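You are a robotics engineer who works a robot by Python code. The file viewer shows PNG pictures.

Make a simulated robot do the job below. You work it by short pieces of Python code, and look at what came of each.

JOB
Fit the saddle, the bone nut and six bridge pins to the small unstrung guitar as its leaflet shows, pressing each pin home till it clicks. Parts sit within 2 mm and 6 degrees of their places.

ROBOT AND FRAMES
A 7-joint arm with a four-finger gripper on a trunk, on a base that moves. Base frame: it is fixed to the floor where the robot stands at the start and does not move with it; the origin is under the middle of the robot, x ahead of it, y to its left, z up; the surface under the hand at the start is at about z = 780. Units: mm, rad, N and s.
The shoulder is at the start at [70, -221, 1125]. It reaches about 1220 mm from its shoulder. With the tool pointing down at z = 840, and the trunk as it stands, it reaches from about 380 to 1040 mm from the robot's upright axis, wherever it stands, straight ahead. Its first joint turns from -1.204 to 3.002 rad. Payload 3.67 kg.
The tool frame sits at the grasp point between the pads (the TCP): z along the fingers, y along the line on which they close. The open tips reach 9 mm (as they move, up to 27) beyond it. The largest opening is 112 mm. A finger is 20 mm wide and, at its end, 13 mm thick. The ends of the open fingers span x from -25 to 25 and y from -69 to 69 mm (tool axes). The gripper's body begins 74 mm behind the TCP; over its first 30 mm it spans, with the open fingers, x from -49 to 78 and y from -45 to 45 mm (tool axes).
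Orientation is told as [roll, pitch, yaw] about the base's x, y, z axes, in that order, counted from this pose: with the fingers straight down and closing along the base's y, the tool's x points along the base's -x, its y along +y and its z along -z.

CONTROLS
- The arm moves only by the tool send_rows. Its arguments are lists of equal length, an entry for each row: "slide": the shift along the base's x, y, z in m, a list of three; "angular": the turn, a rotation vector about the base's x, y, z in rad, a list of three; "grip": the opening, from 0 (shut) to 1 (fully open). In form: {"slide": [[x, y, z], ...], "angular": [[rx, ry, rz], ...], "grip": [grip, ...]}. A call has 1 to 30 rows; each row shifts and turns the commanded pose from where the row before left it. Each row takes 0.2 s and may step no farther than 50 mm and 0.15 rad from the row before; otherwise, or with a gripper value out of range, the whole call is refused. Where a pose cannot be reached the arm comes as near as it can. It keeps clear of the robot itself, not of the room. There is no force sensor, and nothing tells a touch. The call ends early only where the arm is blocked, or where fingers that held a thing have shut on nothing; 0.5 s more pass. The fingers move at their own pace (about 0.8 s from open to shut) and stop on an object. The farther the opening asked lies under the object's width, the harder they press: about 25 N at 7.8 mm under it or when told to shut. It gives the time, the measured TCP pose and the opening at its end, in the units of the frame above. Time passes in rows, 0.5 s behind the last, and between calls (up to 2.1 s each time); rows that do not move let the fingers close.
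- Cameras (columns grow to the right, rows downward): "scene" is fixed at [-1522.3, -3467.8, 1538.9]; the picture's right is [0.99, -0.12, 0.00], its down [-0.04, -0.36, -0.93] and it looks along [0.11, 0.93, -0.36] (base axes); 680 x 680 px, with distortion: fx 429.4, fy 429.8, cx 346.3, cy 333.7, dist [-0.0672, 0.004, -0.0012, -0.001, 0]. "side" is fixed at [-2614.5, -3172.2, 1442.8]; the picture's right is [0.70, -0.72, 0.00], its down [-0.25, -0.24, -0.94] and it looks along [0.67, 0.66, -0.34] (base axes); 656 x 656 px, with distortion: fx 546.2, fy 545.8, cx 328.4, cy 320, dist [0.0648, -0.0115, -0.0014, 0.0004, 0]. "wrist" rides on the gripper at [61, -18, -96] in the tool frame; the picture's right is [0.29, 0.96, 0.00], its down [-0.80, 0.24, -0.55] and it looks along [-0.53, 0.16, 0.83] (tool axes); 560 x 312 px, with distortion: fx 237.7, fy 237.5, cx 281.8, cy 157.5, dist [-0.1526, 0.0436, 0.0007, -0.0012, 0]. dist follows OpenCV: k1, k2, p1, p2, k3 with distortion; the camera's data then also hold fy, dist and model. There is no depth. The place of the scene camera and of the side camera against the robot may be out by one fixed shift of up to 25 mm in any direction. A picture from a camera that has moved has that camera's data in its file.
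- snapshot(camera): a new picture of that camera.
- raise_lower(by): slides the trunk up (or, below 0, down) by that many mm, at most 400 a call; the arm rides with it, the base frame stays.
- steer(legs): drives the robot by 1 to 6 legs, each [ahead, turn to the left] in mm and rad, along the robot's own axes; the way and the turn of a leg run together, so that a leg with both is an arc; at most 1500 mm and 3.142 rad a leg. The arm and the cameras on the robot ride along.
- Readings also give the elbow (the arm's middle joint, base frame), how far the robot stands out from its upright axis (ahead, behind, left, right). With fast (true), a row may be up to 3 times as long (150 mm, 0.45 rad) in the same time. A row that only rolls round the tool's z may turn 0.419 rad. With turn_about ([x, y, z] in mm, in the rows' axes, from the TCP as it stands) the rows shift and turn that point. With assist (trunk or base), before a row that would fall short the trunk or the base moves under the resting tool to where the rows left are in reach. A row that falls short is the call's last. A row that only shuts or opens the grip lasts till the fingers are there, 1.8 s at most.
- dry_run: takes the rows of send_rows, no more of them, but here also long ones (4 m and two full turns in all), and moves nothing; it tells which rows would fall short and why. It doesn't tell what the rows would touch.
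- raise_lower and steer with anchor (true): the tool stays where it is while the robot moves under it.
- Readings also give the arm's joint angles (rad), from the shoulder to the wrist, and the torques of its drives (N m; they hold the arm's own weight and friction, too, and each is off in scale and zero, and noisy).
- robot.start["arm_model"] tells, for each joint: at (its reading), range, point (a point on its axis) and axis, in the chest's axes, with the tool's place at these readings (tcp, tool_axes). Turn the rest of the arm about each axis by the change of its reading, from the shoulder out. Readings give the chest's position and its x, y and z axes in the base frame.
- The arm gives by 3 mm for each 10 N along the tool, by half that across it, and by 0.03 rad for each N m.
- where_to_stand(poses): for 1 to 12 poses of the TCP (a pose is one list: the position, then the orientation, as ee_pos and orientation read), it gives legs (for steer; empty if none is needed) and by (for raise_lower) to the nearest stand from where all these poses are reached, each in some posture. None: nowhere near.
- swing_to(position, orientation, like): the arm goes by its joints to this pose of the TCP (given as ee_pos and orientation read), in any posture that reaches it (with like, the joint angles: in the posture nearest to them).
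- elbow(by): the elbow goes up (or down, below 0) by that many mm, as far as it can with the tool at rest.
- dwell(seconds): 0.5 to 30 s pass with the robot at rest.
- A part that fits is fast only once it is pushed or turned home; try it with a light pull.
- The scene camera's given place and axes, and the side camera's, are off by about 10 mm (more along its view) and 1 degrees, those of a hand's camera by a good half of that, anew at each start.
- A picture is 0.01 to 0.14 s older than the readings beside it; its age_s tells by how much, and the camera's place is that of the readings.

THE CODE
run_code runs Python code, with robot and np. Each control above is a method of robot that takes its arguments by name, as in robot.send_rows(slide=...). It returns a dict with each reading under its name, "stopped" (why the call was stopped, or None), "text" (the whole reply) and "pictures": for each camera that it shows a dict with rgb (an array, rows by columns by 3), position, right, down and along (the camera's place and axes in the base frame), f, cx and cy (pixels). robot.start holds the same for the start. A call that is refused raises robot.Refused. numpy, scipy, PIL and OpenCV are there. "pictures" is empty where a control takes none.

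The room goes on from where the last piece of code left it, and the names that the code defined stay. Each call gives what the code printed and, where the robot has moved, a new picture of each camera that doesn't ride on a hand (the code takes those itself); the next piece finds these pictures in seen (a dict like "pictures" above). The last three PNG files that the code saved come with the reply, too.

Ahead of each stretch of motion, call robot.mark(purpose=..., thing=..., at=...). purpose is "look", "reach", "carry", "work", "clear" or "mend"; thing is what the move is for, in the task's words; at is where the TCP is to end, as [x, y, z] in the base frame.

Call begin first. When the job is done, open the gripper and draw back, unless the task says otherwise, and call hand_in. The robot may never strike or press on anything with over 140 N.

Request:
begin()

```text
The code runs in /workdir/runs/start0.
time_s: 0.0
ee_pos: [629.9, 79.7, 1132.3]
orientation: [0.001, -0.001, 0.001]
finger_gap: 111.8
joint angles: [2.789, -0.122, 0.51, 1.81, -0.084, -0.967, 0.565]
joint torques: [32.19, 14.03, 2.69, -12.88, 0.5, -0.11, -0.21]
elbow: [282.0, -139.1, 1595.2]
trunk travel left (down, up): [-573.0, 267.0]
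robot x, y, heading: [-0.7, -0.3, -0.005]
stands out: [699.0, 280.0, 300.0, 300.0]
chest position: [0.1, 0.0, 1126.2]
chest axes: [[1.0, 0.0, -0.0001], [0.0, 1.0, 0.0001], [0.0001, -0.0001, 1.0]]
at 0 s; pictures: scene, side
```

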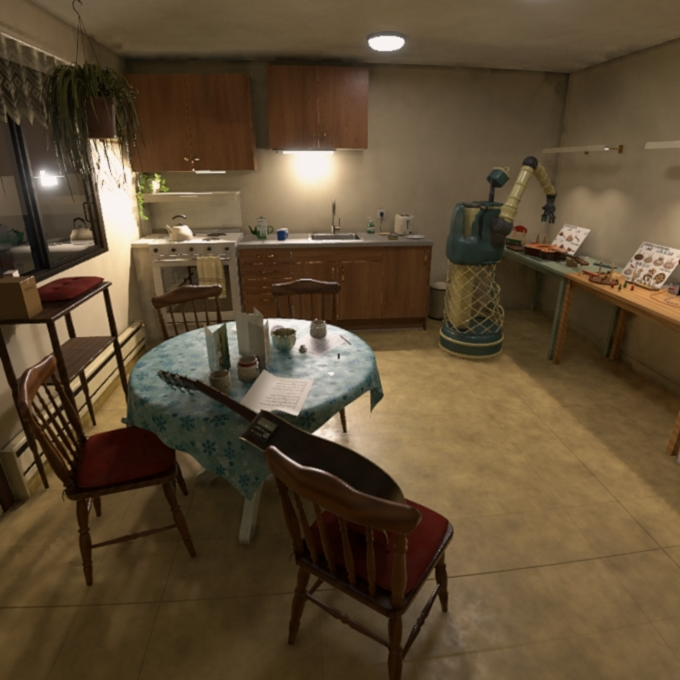

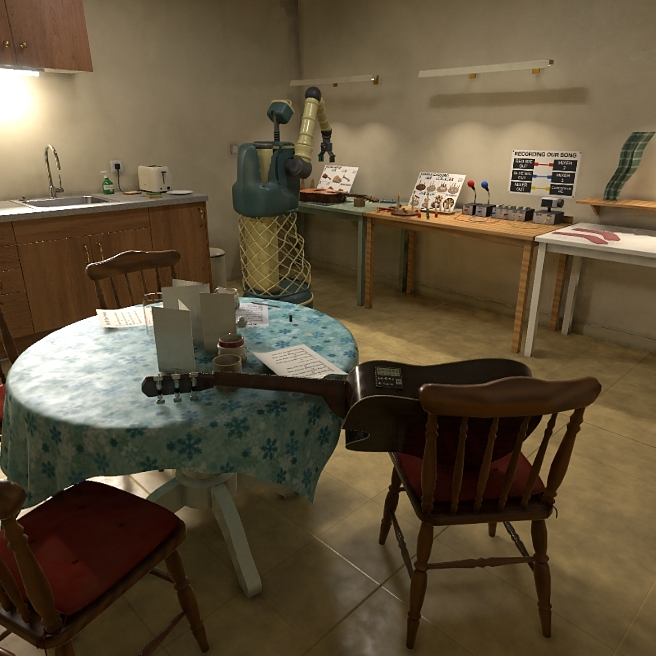

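```python
from PIL import Image
import cv2
print(robot.start.keys())
print(robot.start["arm_model"])
r=robot.snapshot(camera="wrist")
print(r.keys()); print(r['text'])
p=r['pictures']['wrist']
print({k:v for k,v in p.items() if k!='rgb'})
Image.fromarray(p['rgb']).resize((1680,936),Image.LANCZOS).save('w0.png')
s=robot.start['pictures']
Image.fromarray(s['scene']['rgb'][190:310,490:650]).resize((1280,960),Image.LANCZOS).save('s0.png')
Image.fromarray(s['side']['rgb'][130:250,280:440]).resize((1280,960),Image.LANCZOS).save('s1.png')
```

```text
dict_keys(['stopped', 'text', 'time_s', 'ee_pos', 'orientation', 'finger_gap', 'joint angles', 'joint torques', 'elbow', 'trunk travel left (down, up)', 'robot x, y, heading', 'stands out', 'chest position', 'chest axes', 'pictures', 'arm_model'])
{'at': [2.78816, -0.12217, 0.50929, 1.80903, -0.0836, -0.96709, 0.56549], 'range': [[-1.15192, 2.96706], [-0.40143, 2.56563], [-2.56563, 2.56563], [0.03491, 2.51327], [-2.86234, 2.86234], [-2.00713, 2.00713], [-3.00197, 3.00197]], 'point': [[69.8, -136.0, 0.1], [69.8, -221.3, 0.1], [123.4, -202.3, 145.4], [277.6, -140.2, 471.3], [403.4, -63.9, 414.1], [630.3, 80.2, 228.9], [630.3, 80.2, 173.9]], 'axis': [[0.0, -1.0, 0.0001], [0.9383, 0.0, -0.3459], [0.3434, 0.122, 0.9312], [-0.4943, 0.8666, 0.0687], [0.695, 0.4414, -0.5675], [0.5362, -0.8441, 0.0001], [0.0002, 0.0001, -1.0]], 'slides': [False, False, False, False, False, False, False], 'tcp': [630.3, 80.2, 7.4], 'tool_axes': [[-1.0, -0.0004, -0.0002], [-0.0004, 1.0, 0.0001], [0.0002, 0.0001, -1.0]]}
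dict_keys(['stopped', 'text', 'taken', 'pictures'])
taken
{'position': array([ 570.9,   61.8, 1228.8]), 'right': array([-2.877e-01,  9.577e-01,  3.000e-04]), 'down': array([0.7972, 0.2393, 0.5543]), 'along': array([ 0.5308,  0.1598, -0.8323]), 'f': 237.7, 'cx': 281.8, 'cy': 157.5, 'fy': 237.5, 'dist': array([-0.1526,  0.0436,  0.0007, -0.0012,  0.    ]), 'model': 'radial', 'age_s': 0.031}
at 0 s; pictures: w0.png, s0.png, s1.png
```

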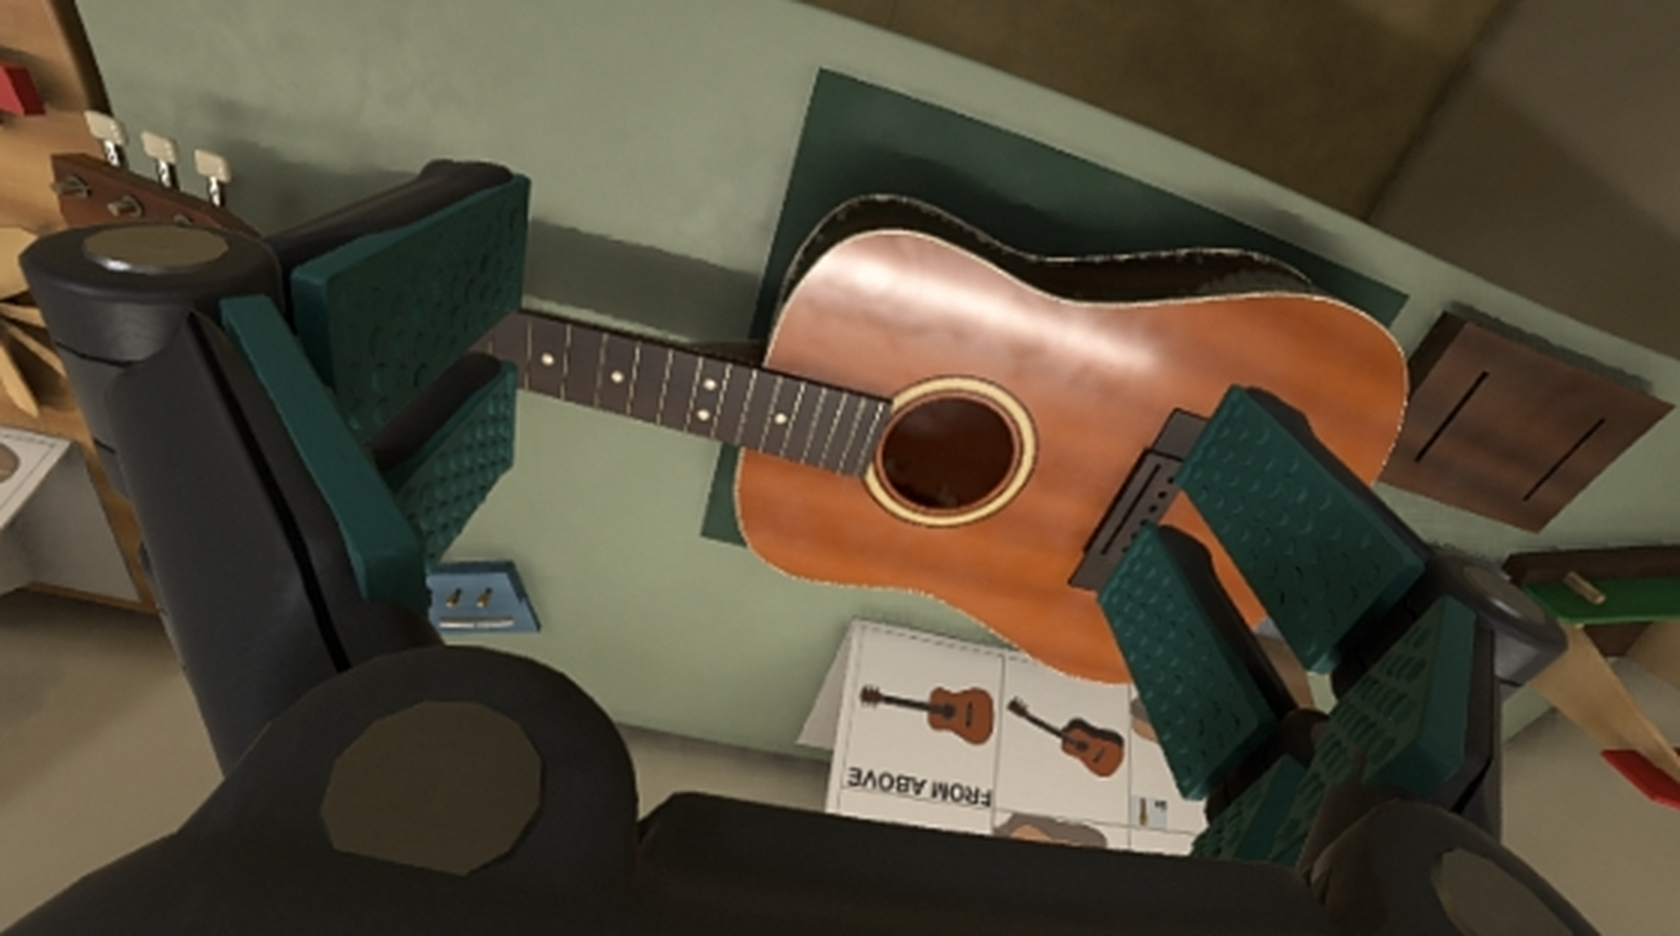

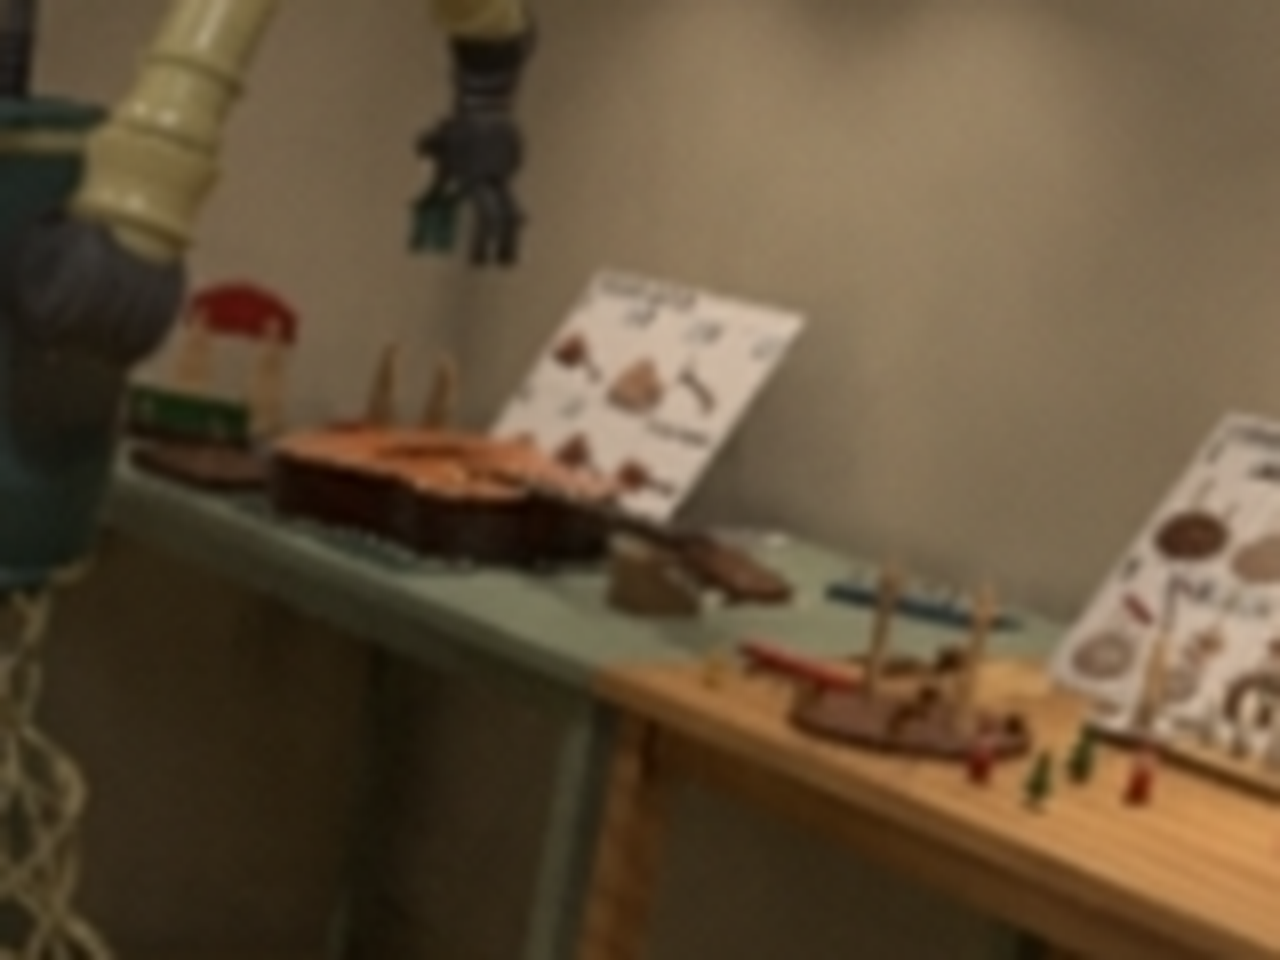

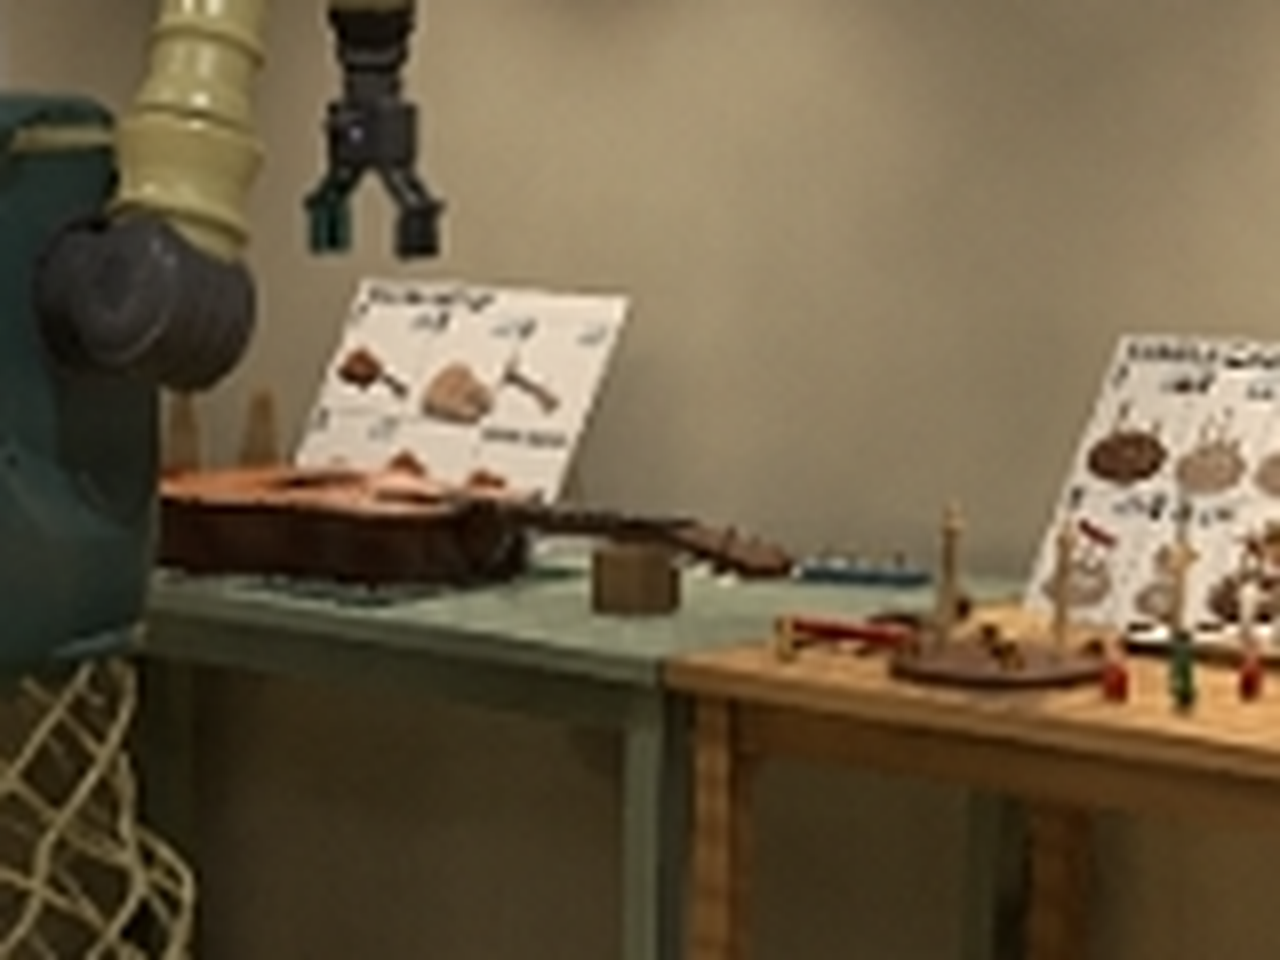

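```python
from scipy.spatial.transform import Rotation as Rot
from PIL import ImageDraw
def K(p): return np.array([[p['f'],0,p['cx']],[0,p.get('fy',p['f']),p['cy']],[0,0,1.]])
def Rc(p): return np.array([p['right'],p['down'],p['along']])
def proj(p,X):
    X=np.asarray(X,float); sh=X.shape[:-1]
    c=(X.reshape(-1,3)-p['position'])@Rc(p).T
    x=c[:,0]/c[:,2]; y=c[:,1]/c[:,2]
    k1,k2,p1,p2,k3=p['dist']; r2=x*x+y*y
    d=1+k1*r2+k2*r2**2+k3*r2**3
    xd=x*d+2*p1*x*y+p2*(r2+2*x*x); yd=y*d+p1*(r2+2*y*y)+2*p2*x*y
    uv=np.stack([p['f']*xd+p['cx'],p.get('fy',p['f'])*yd+p['cy']],-1)
    uv[c[:,2]<=0]=-1e4
    return uv.reshape(sh+(2,))
def ray(p,uv):
    n=cv2.undistortPointsIter(np.array(uv,float).reshape(-1,1,2),K(p),np.array(p['dist'],float),None,None,(cv2.TERM_CRITERIA_COUNT|cv2.TERM_CRITERIA_EPS,100,1e-9)).reshape(-1,2)
    d=np.c_[n,np.ones(len(n))]@Rc(p)
    d/=np.linalg.norm(d,axis=1,keepdims=True)
    return d[0] if np.ndim(uv)==1 else d
def onz(p,uv,z):
    d=ray(p,uv); t=(z-p['position'][2])/d[...,2]
    return p['position']+d*np.asarray(t)[...,None]
def tri(obs):
    A=np.zeros((3,3));b=np.zeros(3)
    for p,uv in obs:
        d=ray(p,uv);M=np.eye(3)-np.outer(d,d);A+=M;b+=M@p['position']
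    X=np.linalg.solve(A,b)
    return X,[np.round(proj(p,X)-uv,2) for p,uv in obs]
def ortho(p,z,xr,yr,s,name=None,grid=50):
    # up=+x, left=+y
    xs=np.arange(xr[1],xr[0],-1/s); ys=np.arange(yr[1],yr[0],-1/s)
    X=np.stack(list(np.meshgrid(xs,ys,indexing='ij'))+[np.full((len(xs),len(ys)),z)],-1)
    uv=proj(p,X).astype(np.float32)
    im=cv2.remap(p['rgb'],uv[...,0],uv[...,1],cv2.INTER_CUBIC)
    I=Image.fromarray(im)
    if grid:
        D=ImageDraw.Draw(I,'RGBA')
        for x in np.arange(np.ceil(xr[0]/grid)*grid,xr[1],grid):
            v=(xr[1]-x)*s; D.line([0,v,I.width,v],fill=(0,255,255,70)); D.text((2,v),f"{x:g}",fill=(255,255,0))
        for y in np.arange(np.ceil(yr[0]/grid)*grid,yr[1],grid):
            u=(yr[1]-y)*s; D.line([u,0,u,I.height],fill=(0,255,255,70)); D.text((u+2,2),f"{y:g}",fill=(255,255,0))
    if name: I.save(name)
    return I
P0=p
ortho(P0,780,(350,1150),(-600,700),1.1,'o0.png')
ortho(P0,855,(350,1150),(-600,700),1.1,'o1.png')
S0=robot.start['pictures']['scene'];S1=robot.start['pictures']['side']
for nm,a,b in [('leaf TL',(597,270),(362,279)),('leaf TR',(806,315),(630,297)),('head tip',(790,590),(795,567))]:
    print(nm,tri([(S0,np.array([490+a[0]/8-.5,190+a[1]/8-.5])),(S1,np.array([280+b[0]/8-.5,130+b[1]/8-.5]))]))
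```

```text
leaf TL (array([1174.41630727,  577.34916484, 1042.45213548]), [array([-0.05,  0.65]), array([-0.08, -0.71])])
leaf TR (array([1168.78896486,  154.85041927, 1044.89706175]), [array([-0.05,  0.59]), array([-0.07, -0.63])])
head tip (array([ 806.4134042 , -386.41563482,  843.06633172]), [array([-0.05,  1.02]), array([-0.15, -1.04])])
at 0 s; pictures: o0.png, o1.png
```

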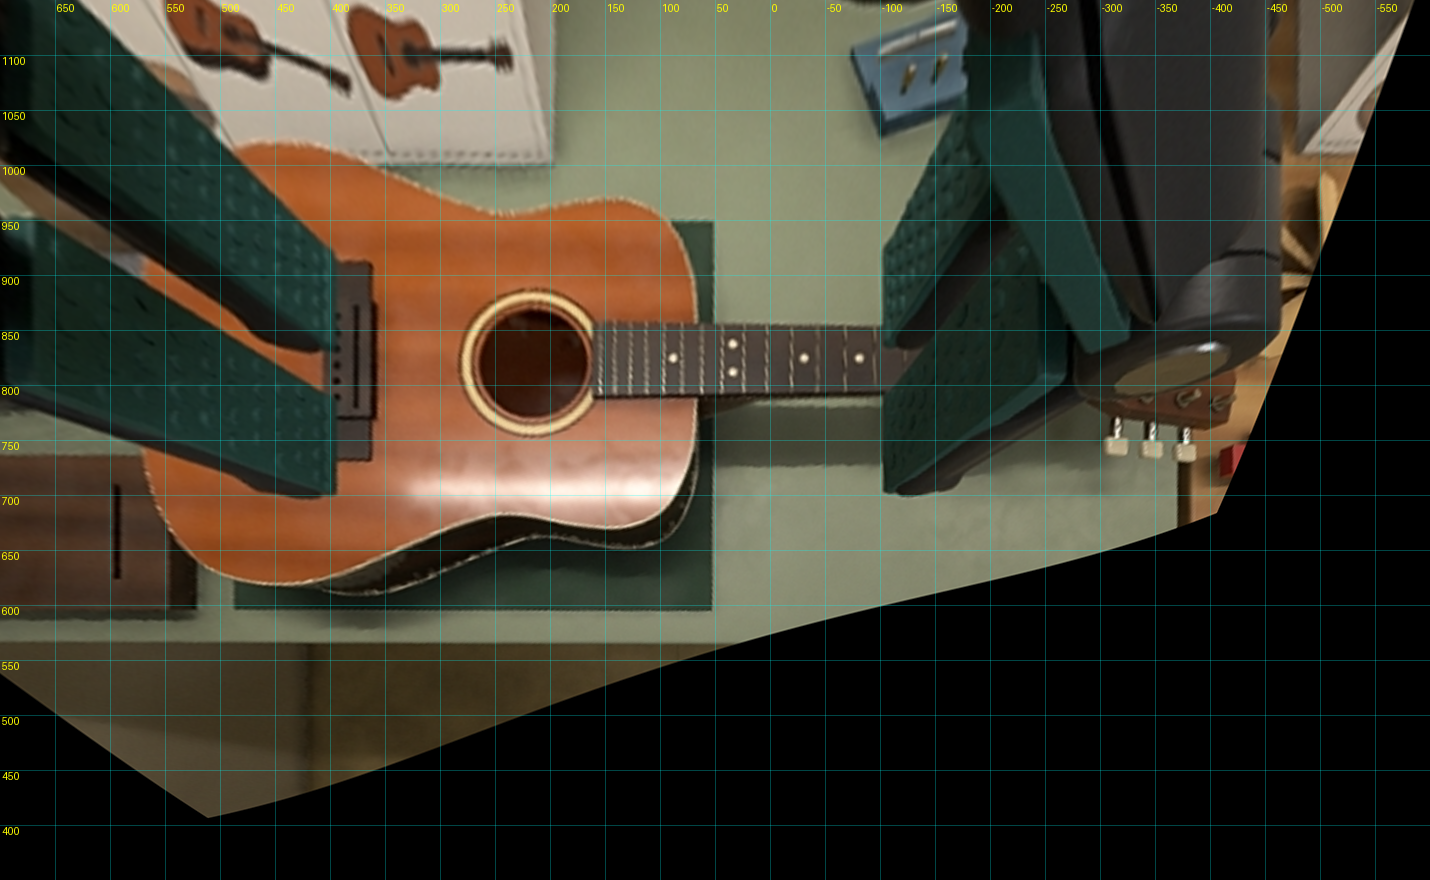

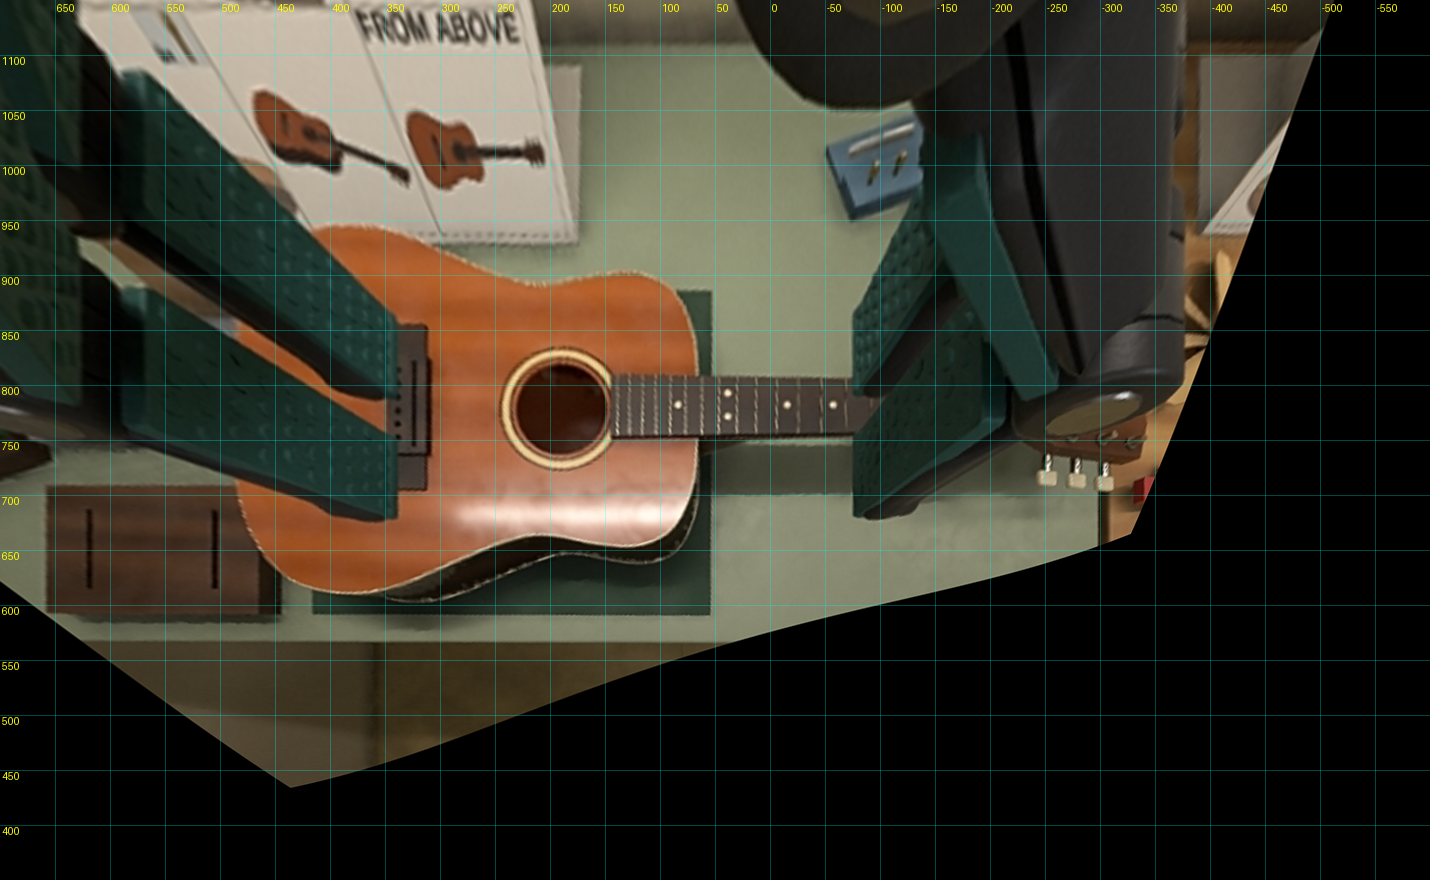

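```python
poses=[[1150,-150,800,0,0,0.3],[1150,-150,800,0,0,-1.25],[1150,-300,800,0,0,0.3],[1120,-200,950,0,0,0],[780,330,880,0,0,0],[783,-215,880,0,0,0]]
print(robot.where_to_stand(poses=poses)['text'])
Image.fromarray(S0['rgb'][140:380,420:660]).resize((1200,1200),Image.LANCZOS).save('s0.png')
for X in [(0,0,0),(300,0,0),(0,-300,0),(565,-370,780),(565,-370,0),(250,0,780)]: print(X,(proj(S0,X)-[420,140]+.5)*5)
```

```text
legs: [[225.0, 0.0], [0.0, 0.262]]
by: -100.0
(0, 0, 0) [ 228.68427976 1039.76087729]
(300, 0, 0) [ 381.34570337 1031.908006  ]
(0, -300, 0) [ 293.69246165 1107.50354151]
(565, -370, 780) [695.84949806 662.8002058 ]
(565, -370, 0) [ 617.31072311 1106.54260326]
(250, 0, 780) [409.31471921 617.8435444 ]
at 0 s; pictures: scene, side, s0.png
```

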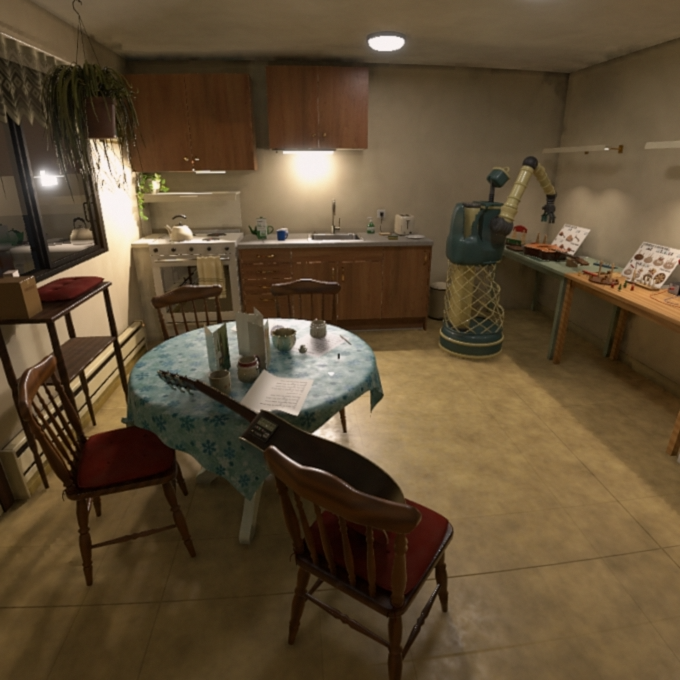

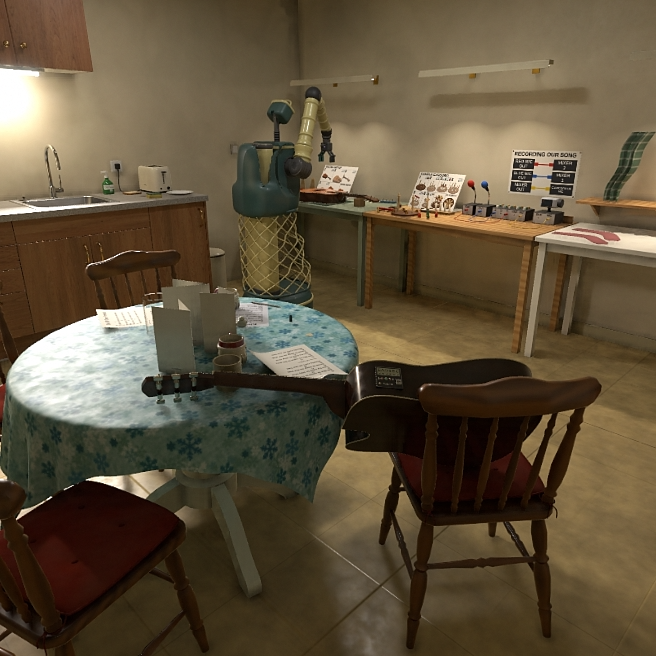

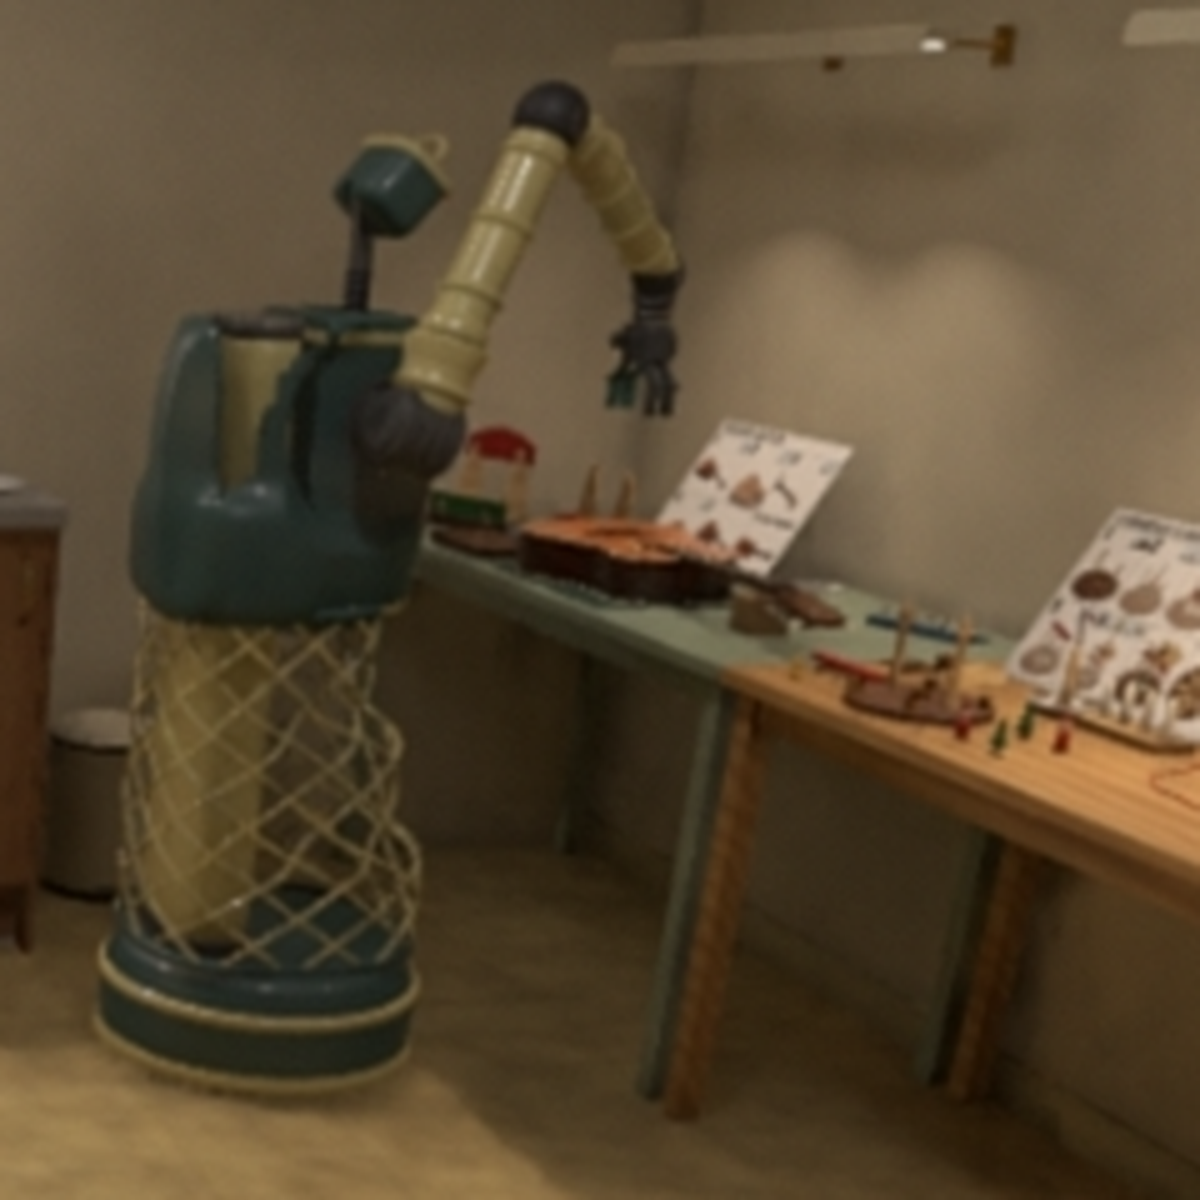

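```python
LOG=[]
def Rtool(o): return Rot.from_euler('xyz',o).as_matrix()@np.diag([-1.,1,-1])
last=robot.start
def snap(name=None,scale=3):
    p=robot.snapshot(camera="wrist")['pictures']['wrist']
    p['ee']=np.array(last['ee_pos']);p['ori']=np.array(last['orientation']);p['gap']=last['finger_gap'];p['id']=len(LOG)
    p['q']=np.array(last['joint angles']);p['tau']=np.array(last['joint torques'])
    LOG.append(p)
    if name: Image.fromarray(p['rgb'][::-1,::-1]).resize((560*scale,312*scale),Image.LANCZOS).save(name)
    print('pic',p['id'])
    return p
P0['ee']=np.array(last['ee_pos']);P0['ori']=np.array(last['orientation']);P0['gap']=last['finger_gap'];P0['id']=0;LOG.append(P0)
robot.mark(purpose="reach",thing="saddle",at=[840,80,1132])
last=robot.steer(legs=[[210,0]])
print(last['text'])
p=snap('w.png')
ortho(p,780,(600,1300),(-600,700),1.1,'o0.png')
```

```text
time_s: 1.7
ee_pos: [837.3, 83.7, 1133.3]
orientation: [-0.001, -0.001, 0.005]
finger_gap: 111.8
joint angles: [2.789, -0.122, 0.51, 1.808, -0.084, -0.967, 0.565]
joint torques: [30.02, 13.52, 1.98, -12.3, 0.42, -0.04, -0.1]
elbow: [486.0, -141.7, 1596.7]
trunk travel left (down, up): [-573.0, 267.0]
robot x, y, heading: [210.9, 1.2, 0.004]
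stands out: [697.0, 280.0, 300.0, 300.0]
chest position: [208.1, 1.6, 1126.2]
chest axes: [[1.0, 0.0052, 0.0014], [-0.0052, 1.0, 0.0001], [-0.0014, -0.0002, 1.0]]
pic 1
at 2 s; pictures: scene, side, w.png, o0.png
```

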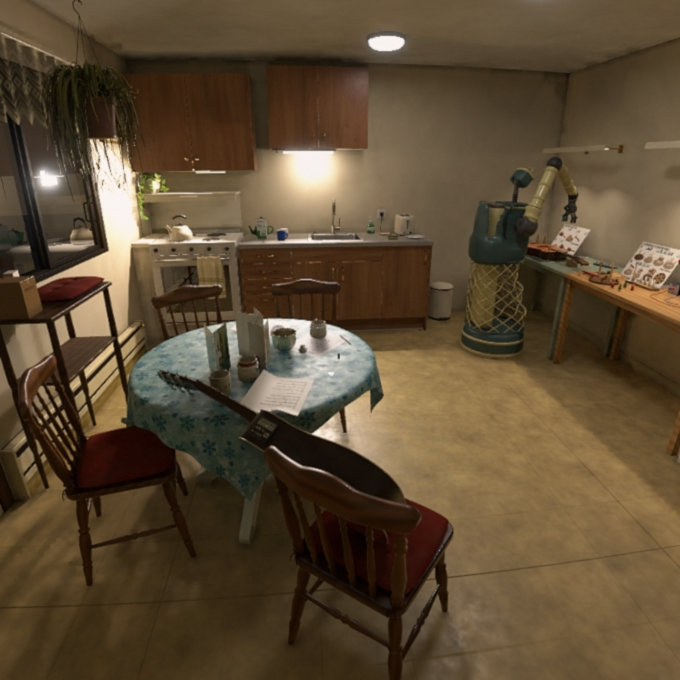

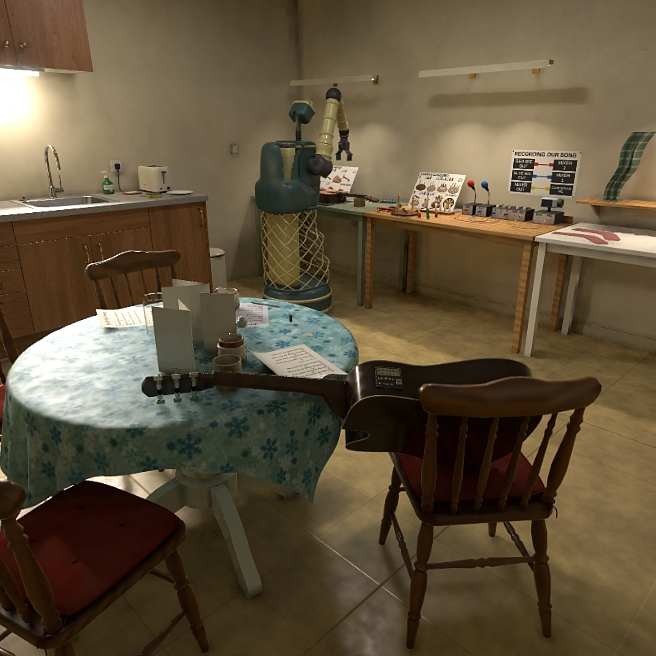

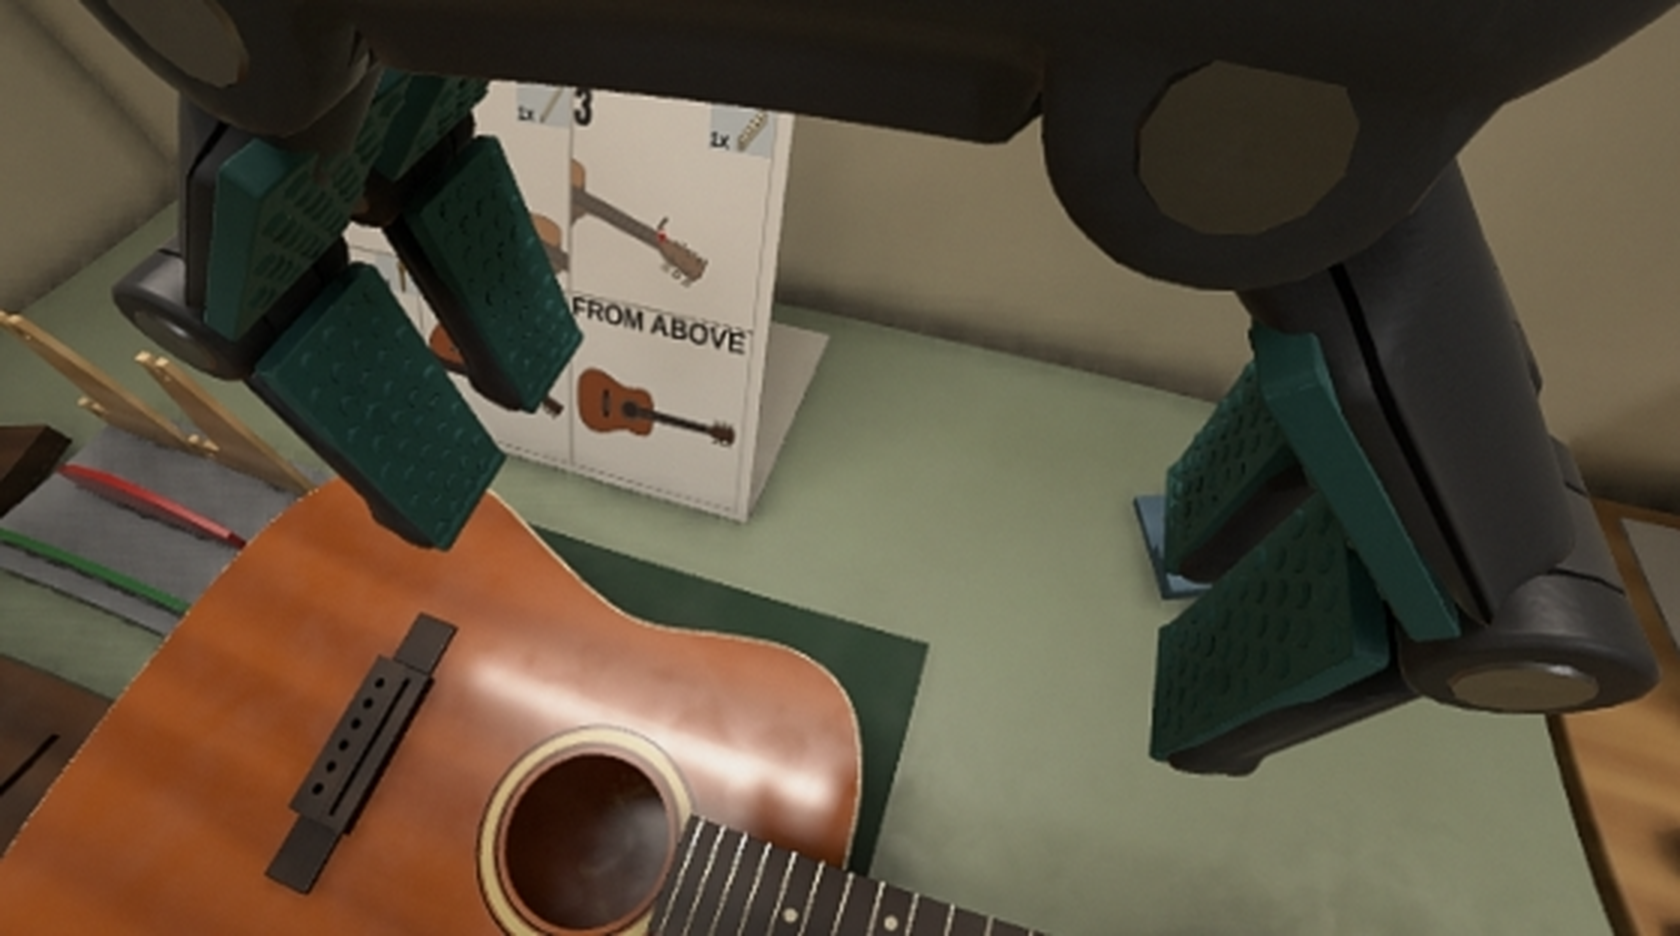

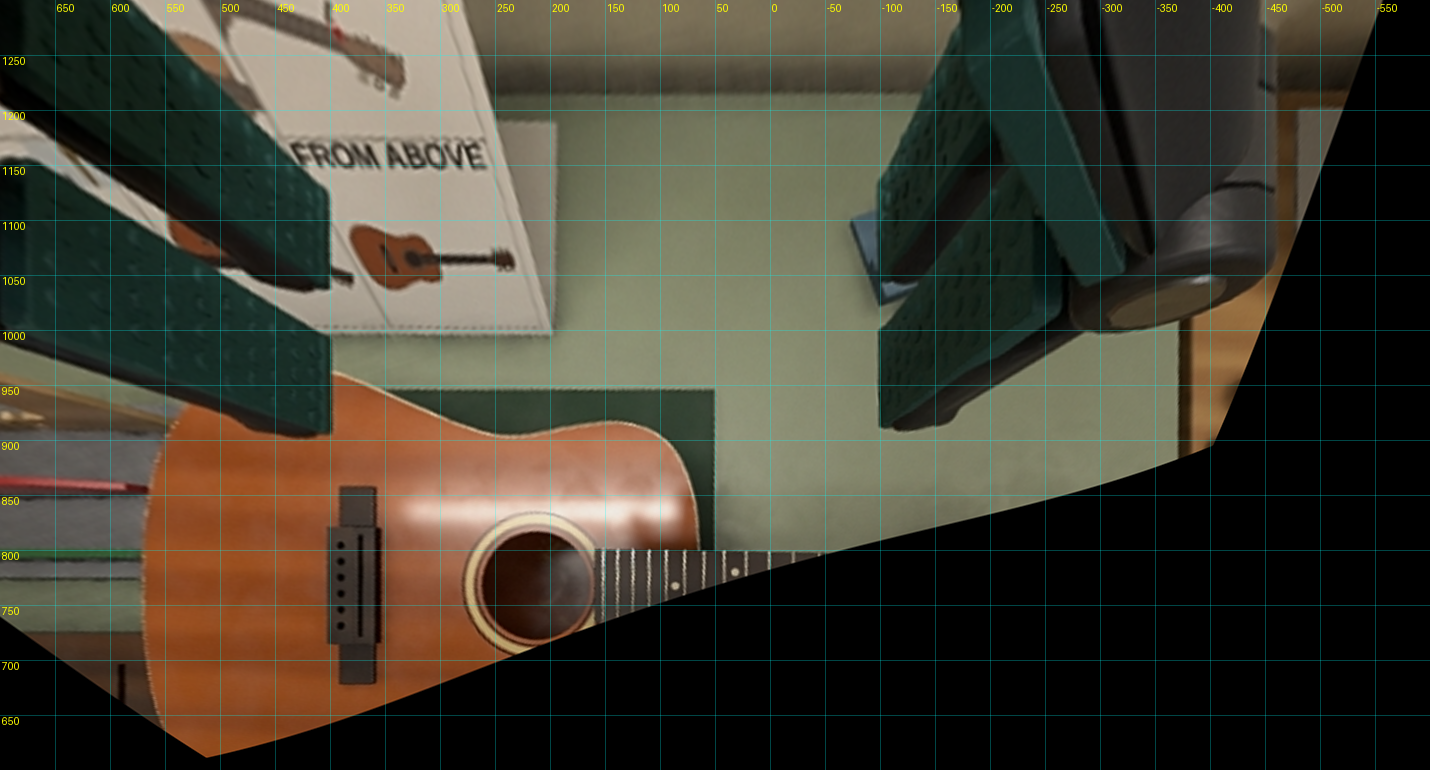

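```python
cmdP=np.array(last['ee_pos'],float); cmdR=Rot.from_euler('xyz',last['orientation']); cmdG=1.0
from scipy.interpolate import PchipInterpolator
def plan(wps,ori=None,gap=None,v=45,w=0.13,nmin=1,rfrac=(0,1),gfrac=(0,1),P=None,R=None):
    P=cmdP if P is None else P; R=cmdR if R is None else R
    wps=np.array(wps,float).reshape(-1,3); pts=np.vstack([P,wps])
    R1=R if ori is None else (ori if isinstance(ori,Rot) else Rot.from_euler('xyz',ori))
    rv=(R1*R.inv()).as_rotvec()
    d=np.r_[0,np.cumsum(np.maximum(np.linalg.norm(np.diff(pts,axis=0),axis=1),1e-6))]
    f=PchipInterpolator(d/d[-1],pts)
    dense=f(np.linspace(0,1,400)); L=np.r_[0,np.cumsum(np.linalg.norm(np.diff(dense,axis=0),axis=1)+1e-9)]
    g1=cmdG if gap is None else gap/112.
    for n in range(nmin,31):
        k=np.arange(n)+.5; sp=np.minimum(1,np.minimum(k,n-k)/2.0); s=np.r_[0,np.cumsum(sp)]/sp.sum()
        X=np.stack([np.interp(s*L[-1],L,dense[:,i]) for i in range(3)],1)
        sr=np.clip((s-rfrac[0])/(rfrac[1]-rfrac[0]),0,1)
        dX=np.diff(X,axis=0); dR=np.diff(sr)[:,None]*rv
        if np.linalg.norm(dX,axis=1).max()<=v and np.linalg.norm(dR,axis=1).max()<=w: break
    sg=np.clip((s[1:]-gfrac[0])/(gfrac[1]-gfrac[0]),0,1)
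    G=np.clip(cmdG+(g1-cmdG)*sg,0,1)
    return dict(slide=(dX/1000).tolist(),angular=dR.tolist(),grip=G.tolist()),pts[-1],R1,g1
def rep(r):
    print('t',r['time_s'],'pos',r['ee_pos'],'ori',r['orientation'],'gap',r['finger_gap'],'stopped',r['stopped'],'| err',np.round(np.array(r['ee_pos'])-cmdP,1),'tau',r['joint torques'])
def go(wps,ori=None,gap=None,**k):
    global cmdP,cmdR,cmdG,last
    rows,P,R,g=plan(wps,ori,gap,**k)
    last=robot.send_rows(**rows)
    cmdP,cmdR,cmdG=P,R,g
    rep(last)
    if last['stopped']: print(last['text'])
    return last
def dry(wps,ori=None,gap=None,**k):
    rows=plan(wps,ori,gap,**k)[0]
    print(len(rows['grip']),robot.dry_run(**rows)['text'])
dry([930,400,1060],[0,-0.4,0.12])
robot.mark(purpose="look",thing="leaflet",at=[930,400,1060])
go([930,400,1060],[0,-0.4,0.12])
print(last['text'],last['pictures'].keys())
p=snap('w.png')
```

```text
10 every row is in reach
t 6.1 pos [931.2, 399.0, 1060.6] ori [0.002, -0.398, 0.123] gap 111.8 stopped None | err [ 1.2 -1.   0.6] tau [45.3, 18.41, 11.67, -9.74, -0.1, 0.07, -0.11]
time_s: 6.1
ee_pos: [931.2, 399.0, 1060.6]
orientation: [0.002, -0.398, 0.123]
finger_gap: 111.8
joint angles: [2.182, -0.271, 1.119, 1.29, -1.194, -1.11, 1.323]
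joint torques: [45.3, 18.41, 11.67, -9.74, -0.1, 0.07, -0.11]
elbow: [690.8, -45.8, 1396.4]
joints allow a turn about the tool's z of: [1.047, -4.363]
trunk travel left (down, up): [-573.0, 267.0]
robot x, y, heading: [207.7, -0.9, 0.008]
stands out: [759.0, 280.0, 473.0, 304.0]
chest position: [207.1, 0.3, 1126.1]
chest axes: [[1.0, 0.0049, 0.0], [-0.0049, 1.0, 0.0], [0.0, 0.0, 1.0]] dict_keys([])
pic 2
at 6 s; pictures: scene, side, w.png
```

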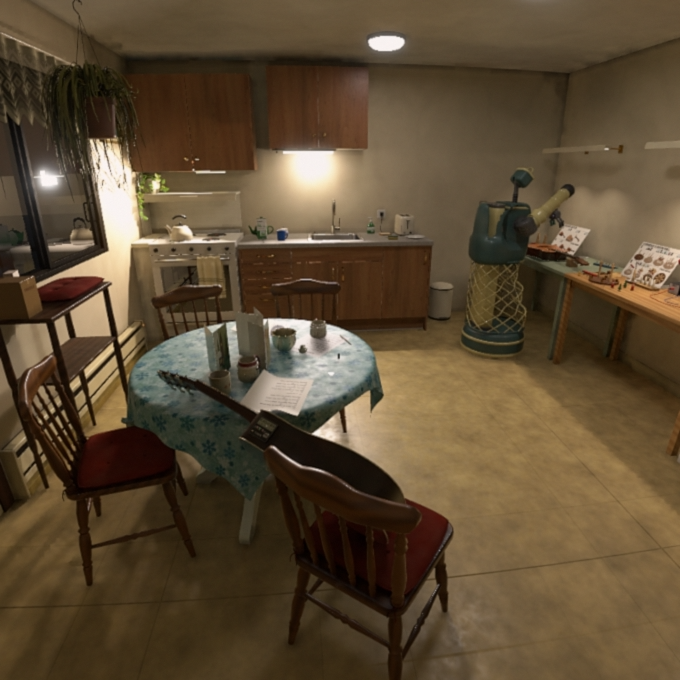

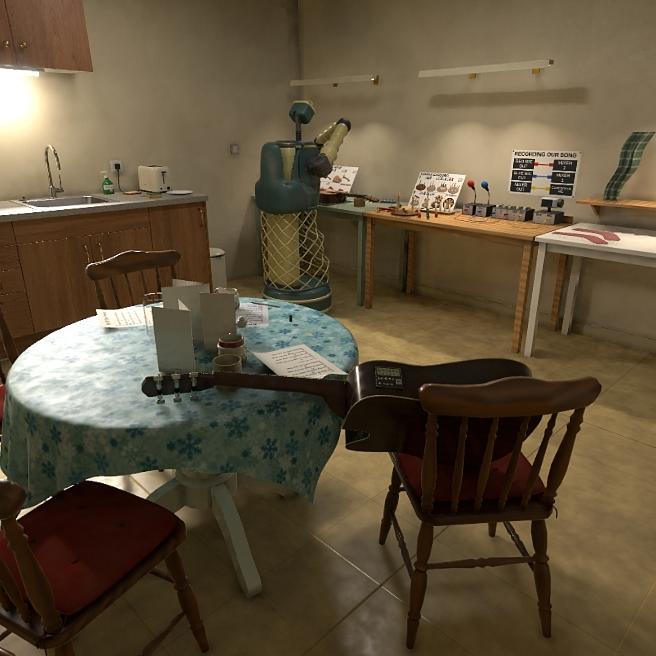

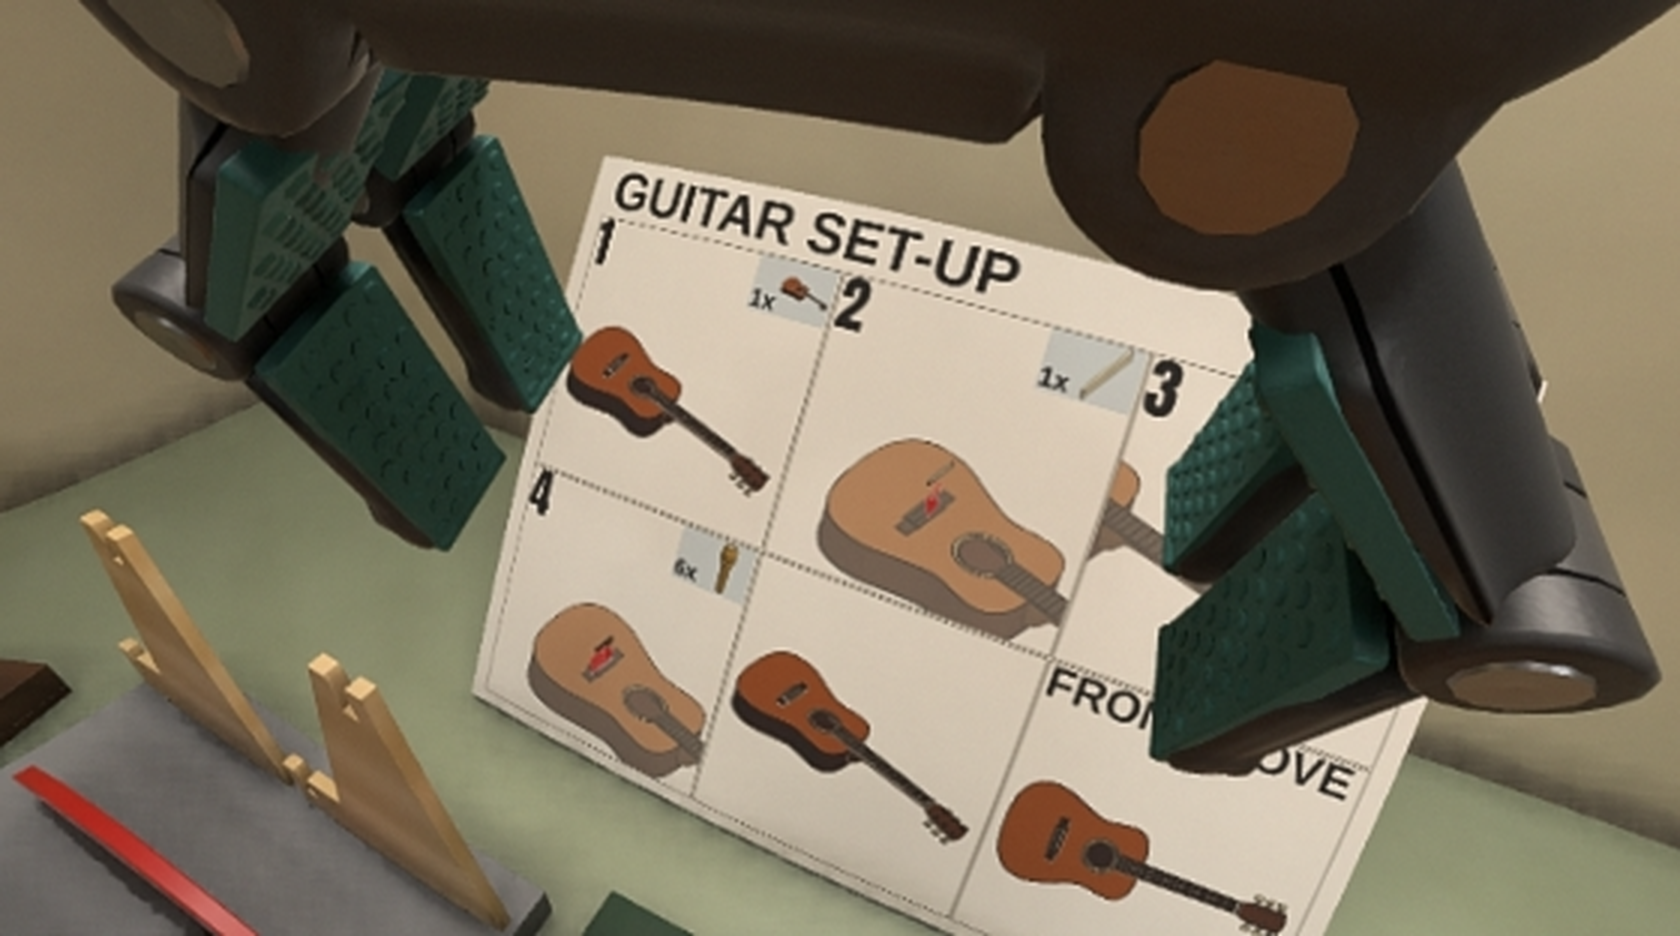

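```python
def F(u,v,s=3): return np.array([559-((u+.5)/s-.5),311-((v+.5)/s-.5)])   # flipped, scaled -> raw px
def crop(p,box,s,name=None):
    # box in flipped px (1x)
    I=Image.fromarray(np.ascontiguousarray(p['rgb'][::-1,::-1][box[1]:box[3],box[0]:box[2]]))
    I=I.resize((I.width*s,I.height*s),Image.BICUBIC)
    if name: I.save(name)
    return I
def avg(p,n=6):
    a=[p['rgb'].astype(float)]+[robot.snapshot(camera="wrist")['pictures']['wrist']['rgb'].astype(float) for _ in range(n-1)]
    print('noise',np.std(a[1]-a[0])/1.414)
    p['rgbf']=np.mean(a,0).astype(np.float32); p['rgb']=np.round(p['rgbf']).astype(np.uint8)
avg(p)
crop(p,(260,90,420,220),8,'a.png');crop(p,(160,160,340,290),8,'b.png');crop(LOG[1],(165,20,275,110),10,'c.png')
print(tri([(LOG[1],F(583,105)),(LOG[2],F(1163,388))]))
print(tri([(LOG[1],F(631,409)),(LOG[2],F(1100,856))]))
```

```text
noise 5.0412354181269565
(array([1121.62109495,  329.2467038 , 1009.24034935]), [array([-0.05, -0.22]), array([-0.03,  0.33])])
(array([1025.96505602,  288.56223158,  840.57924716]), [array([ 0.05, -0.21]), array([-0.13,  0.36])])
at 6 s; pictures: a.png, b.png, c.png
```

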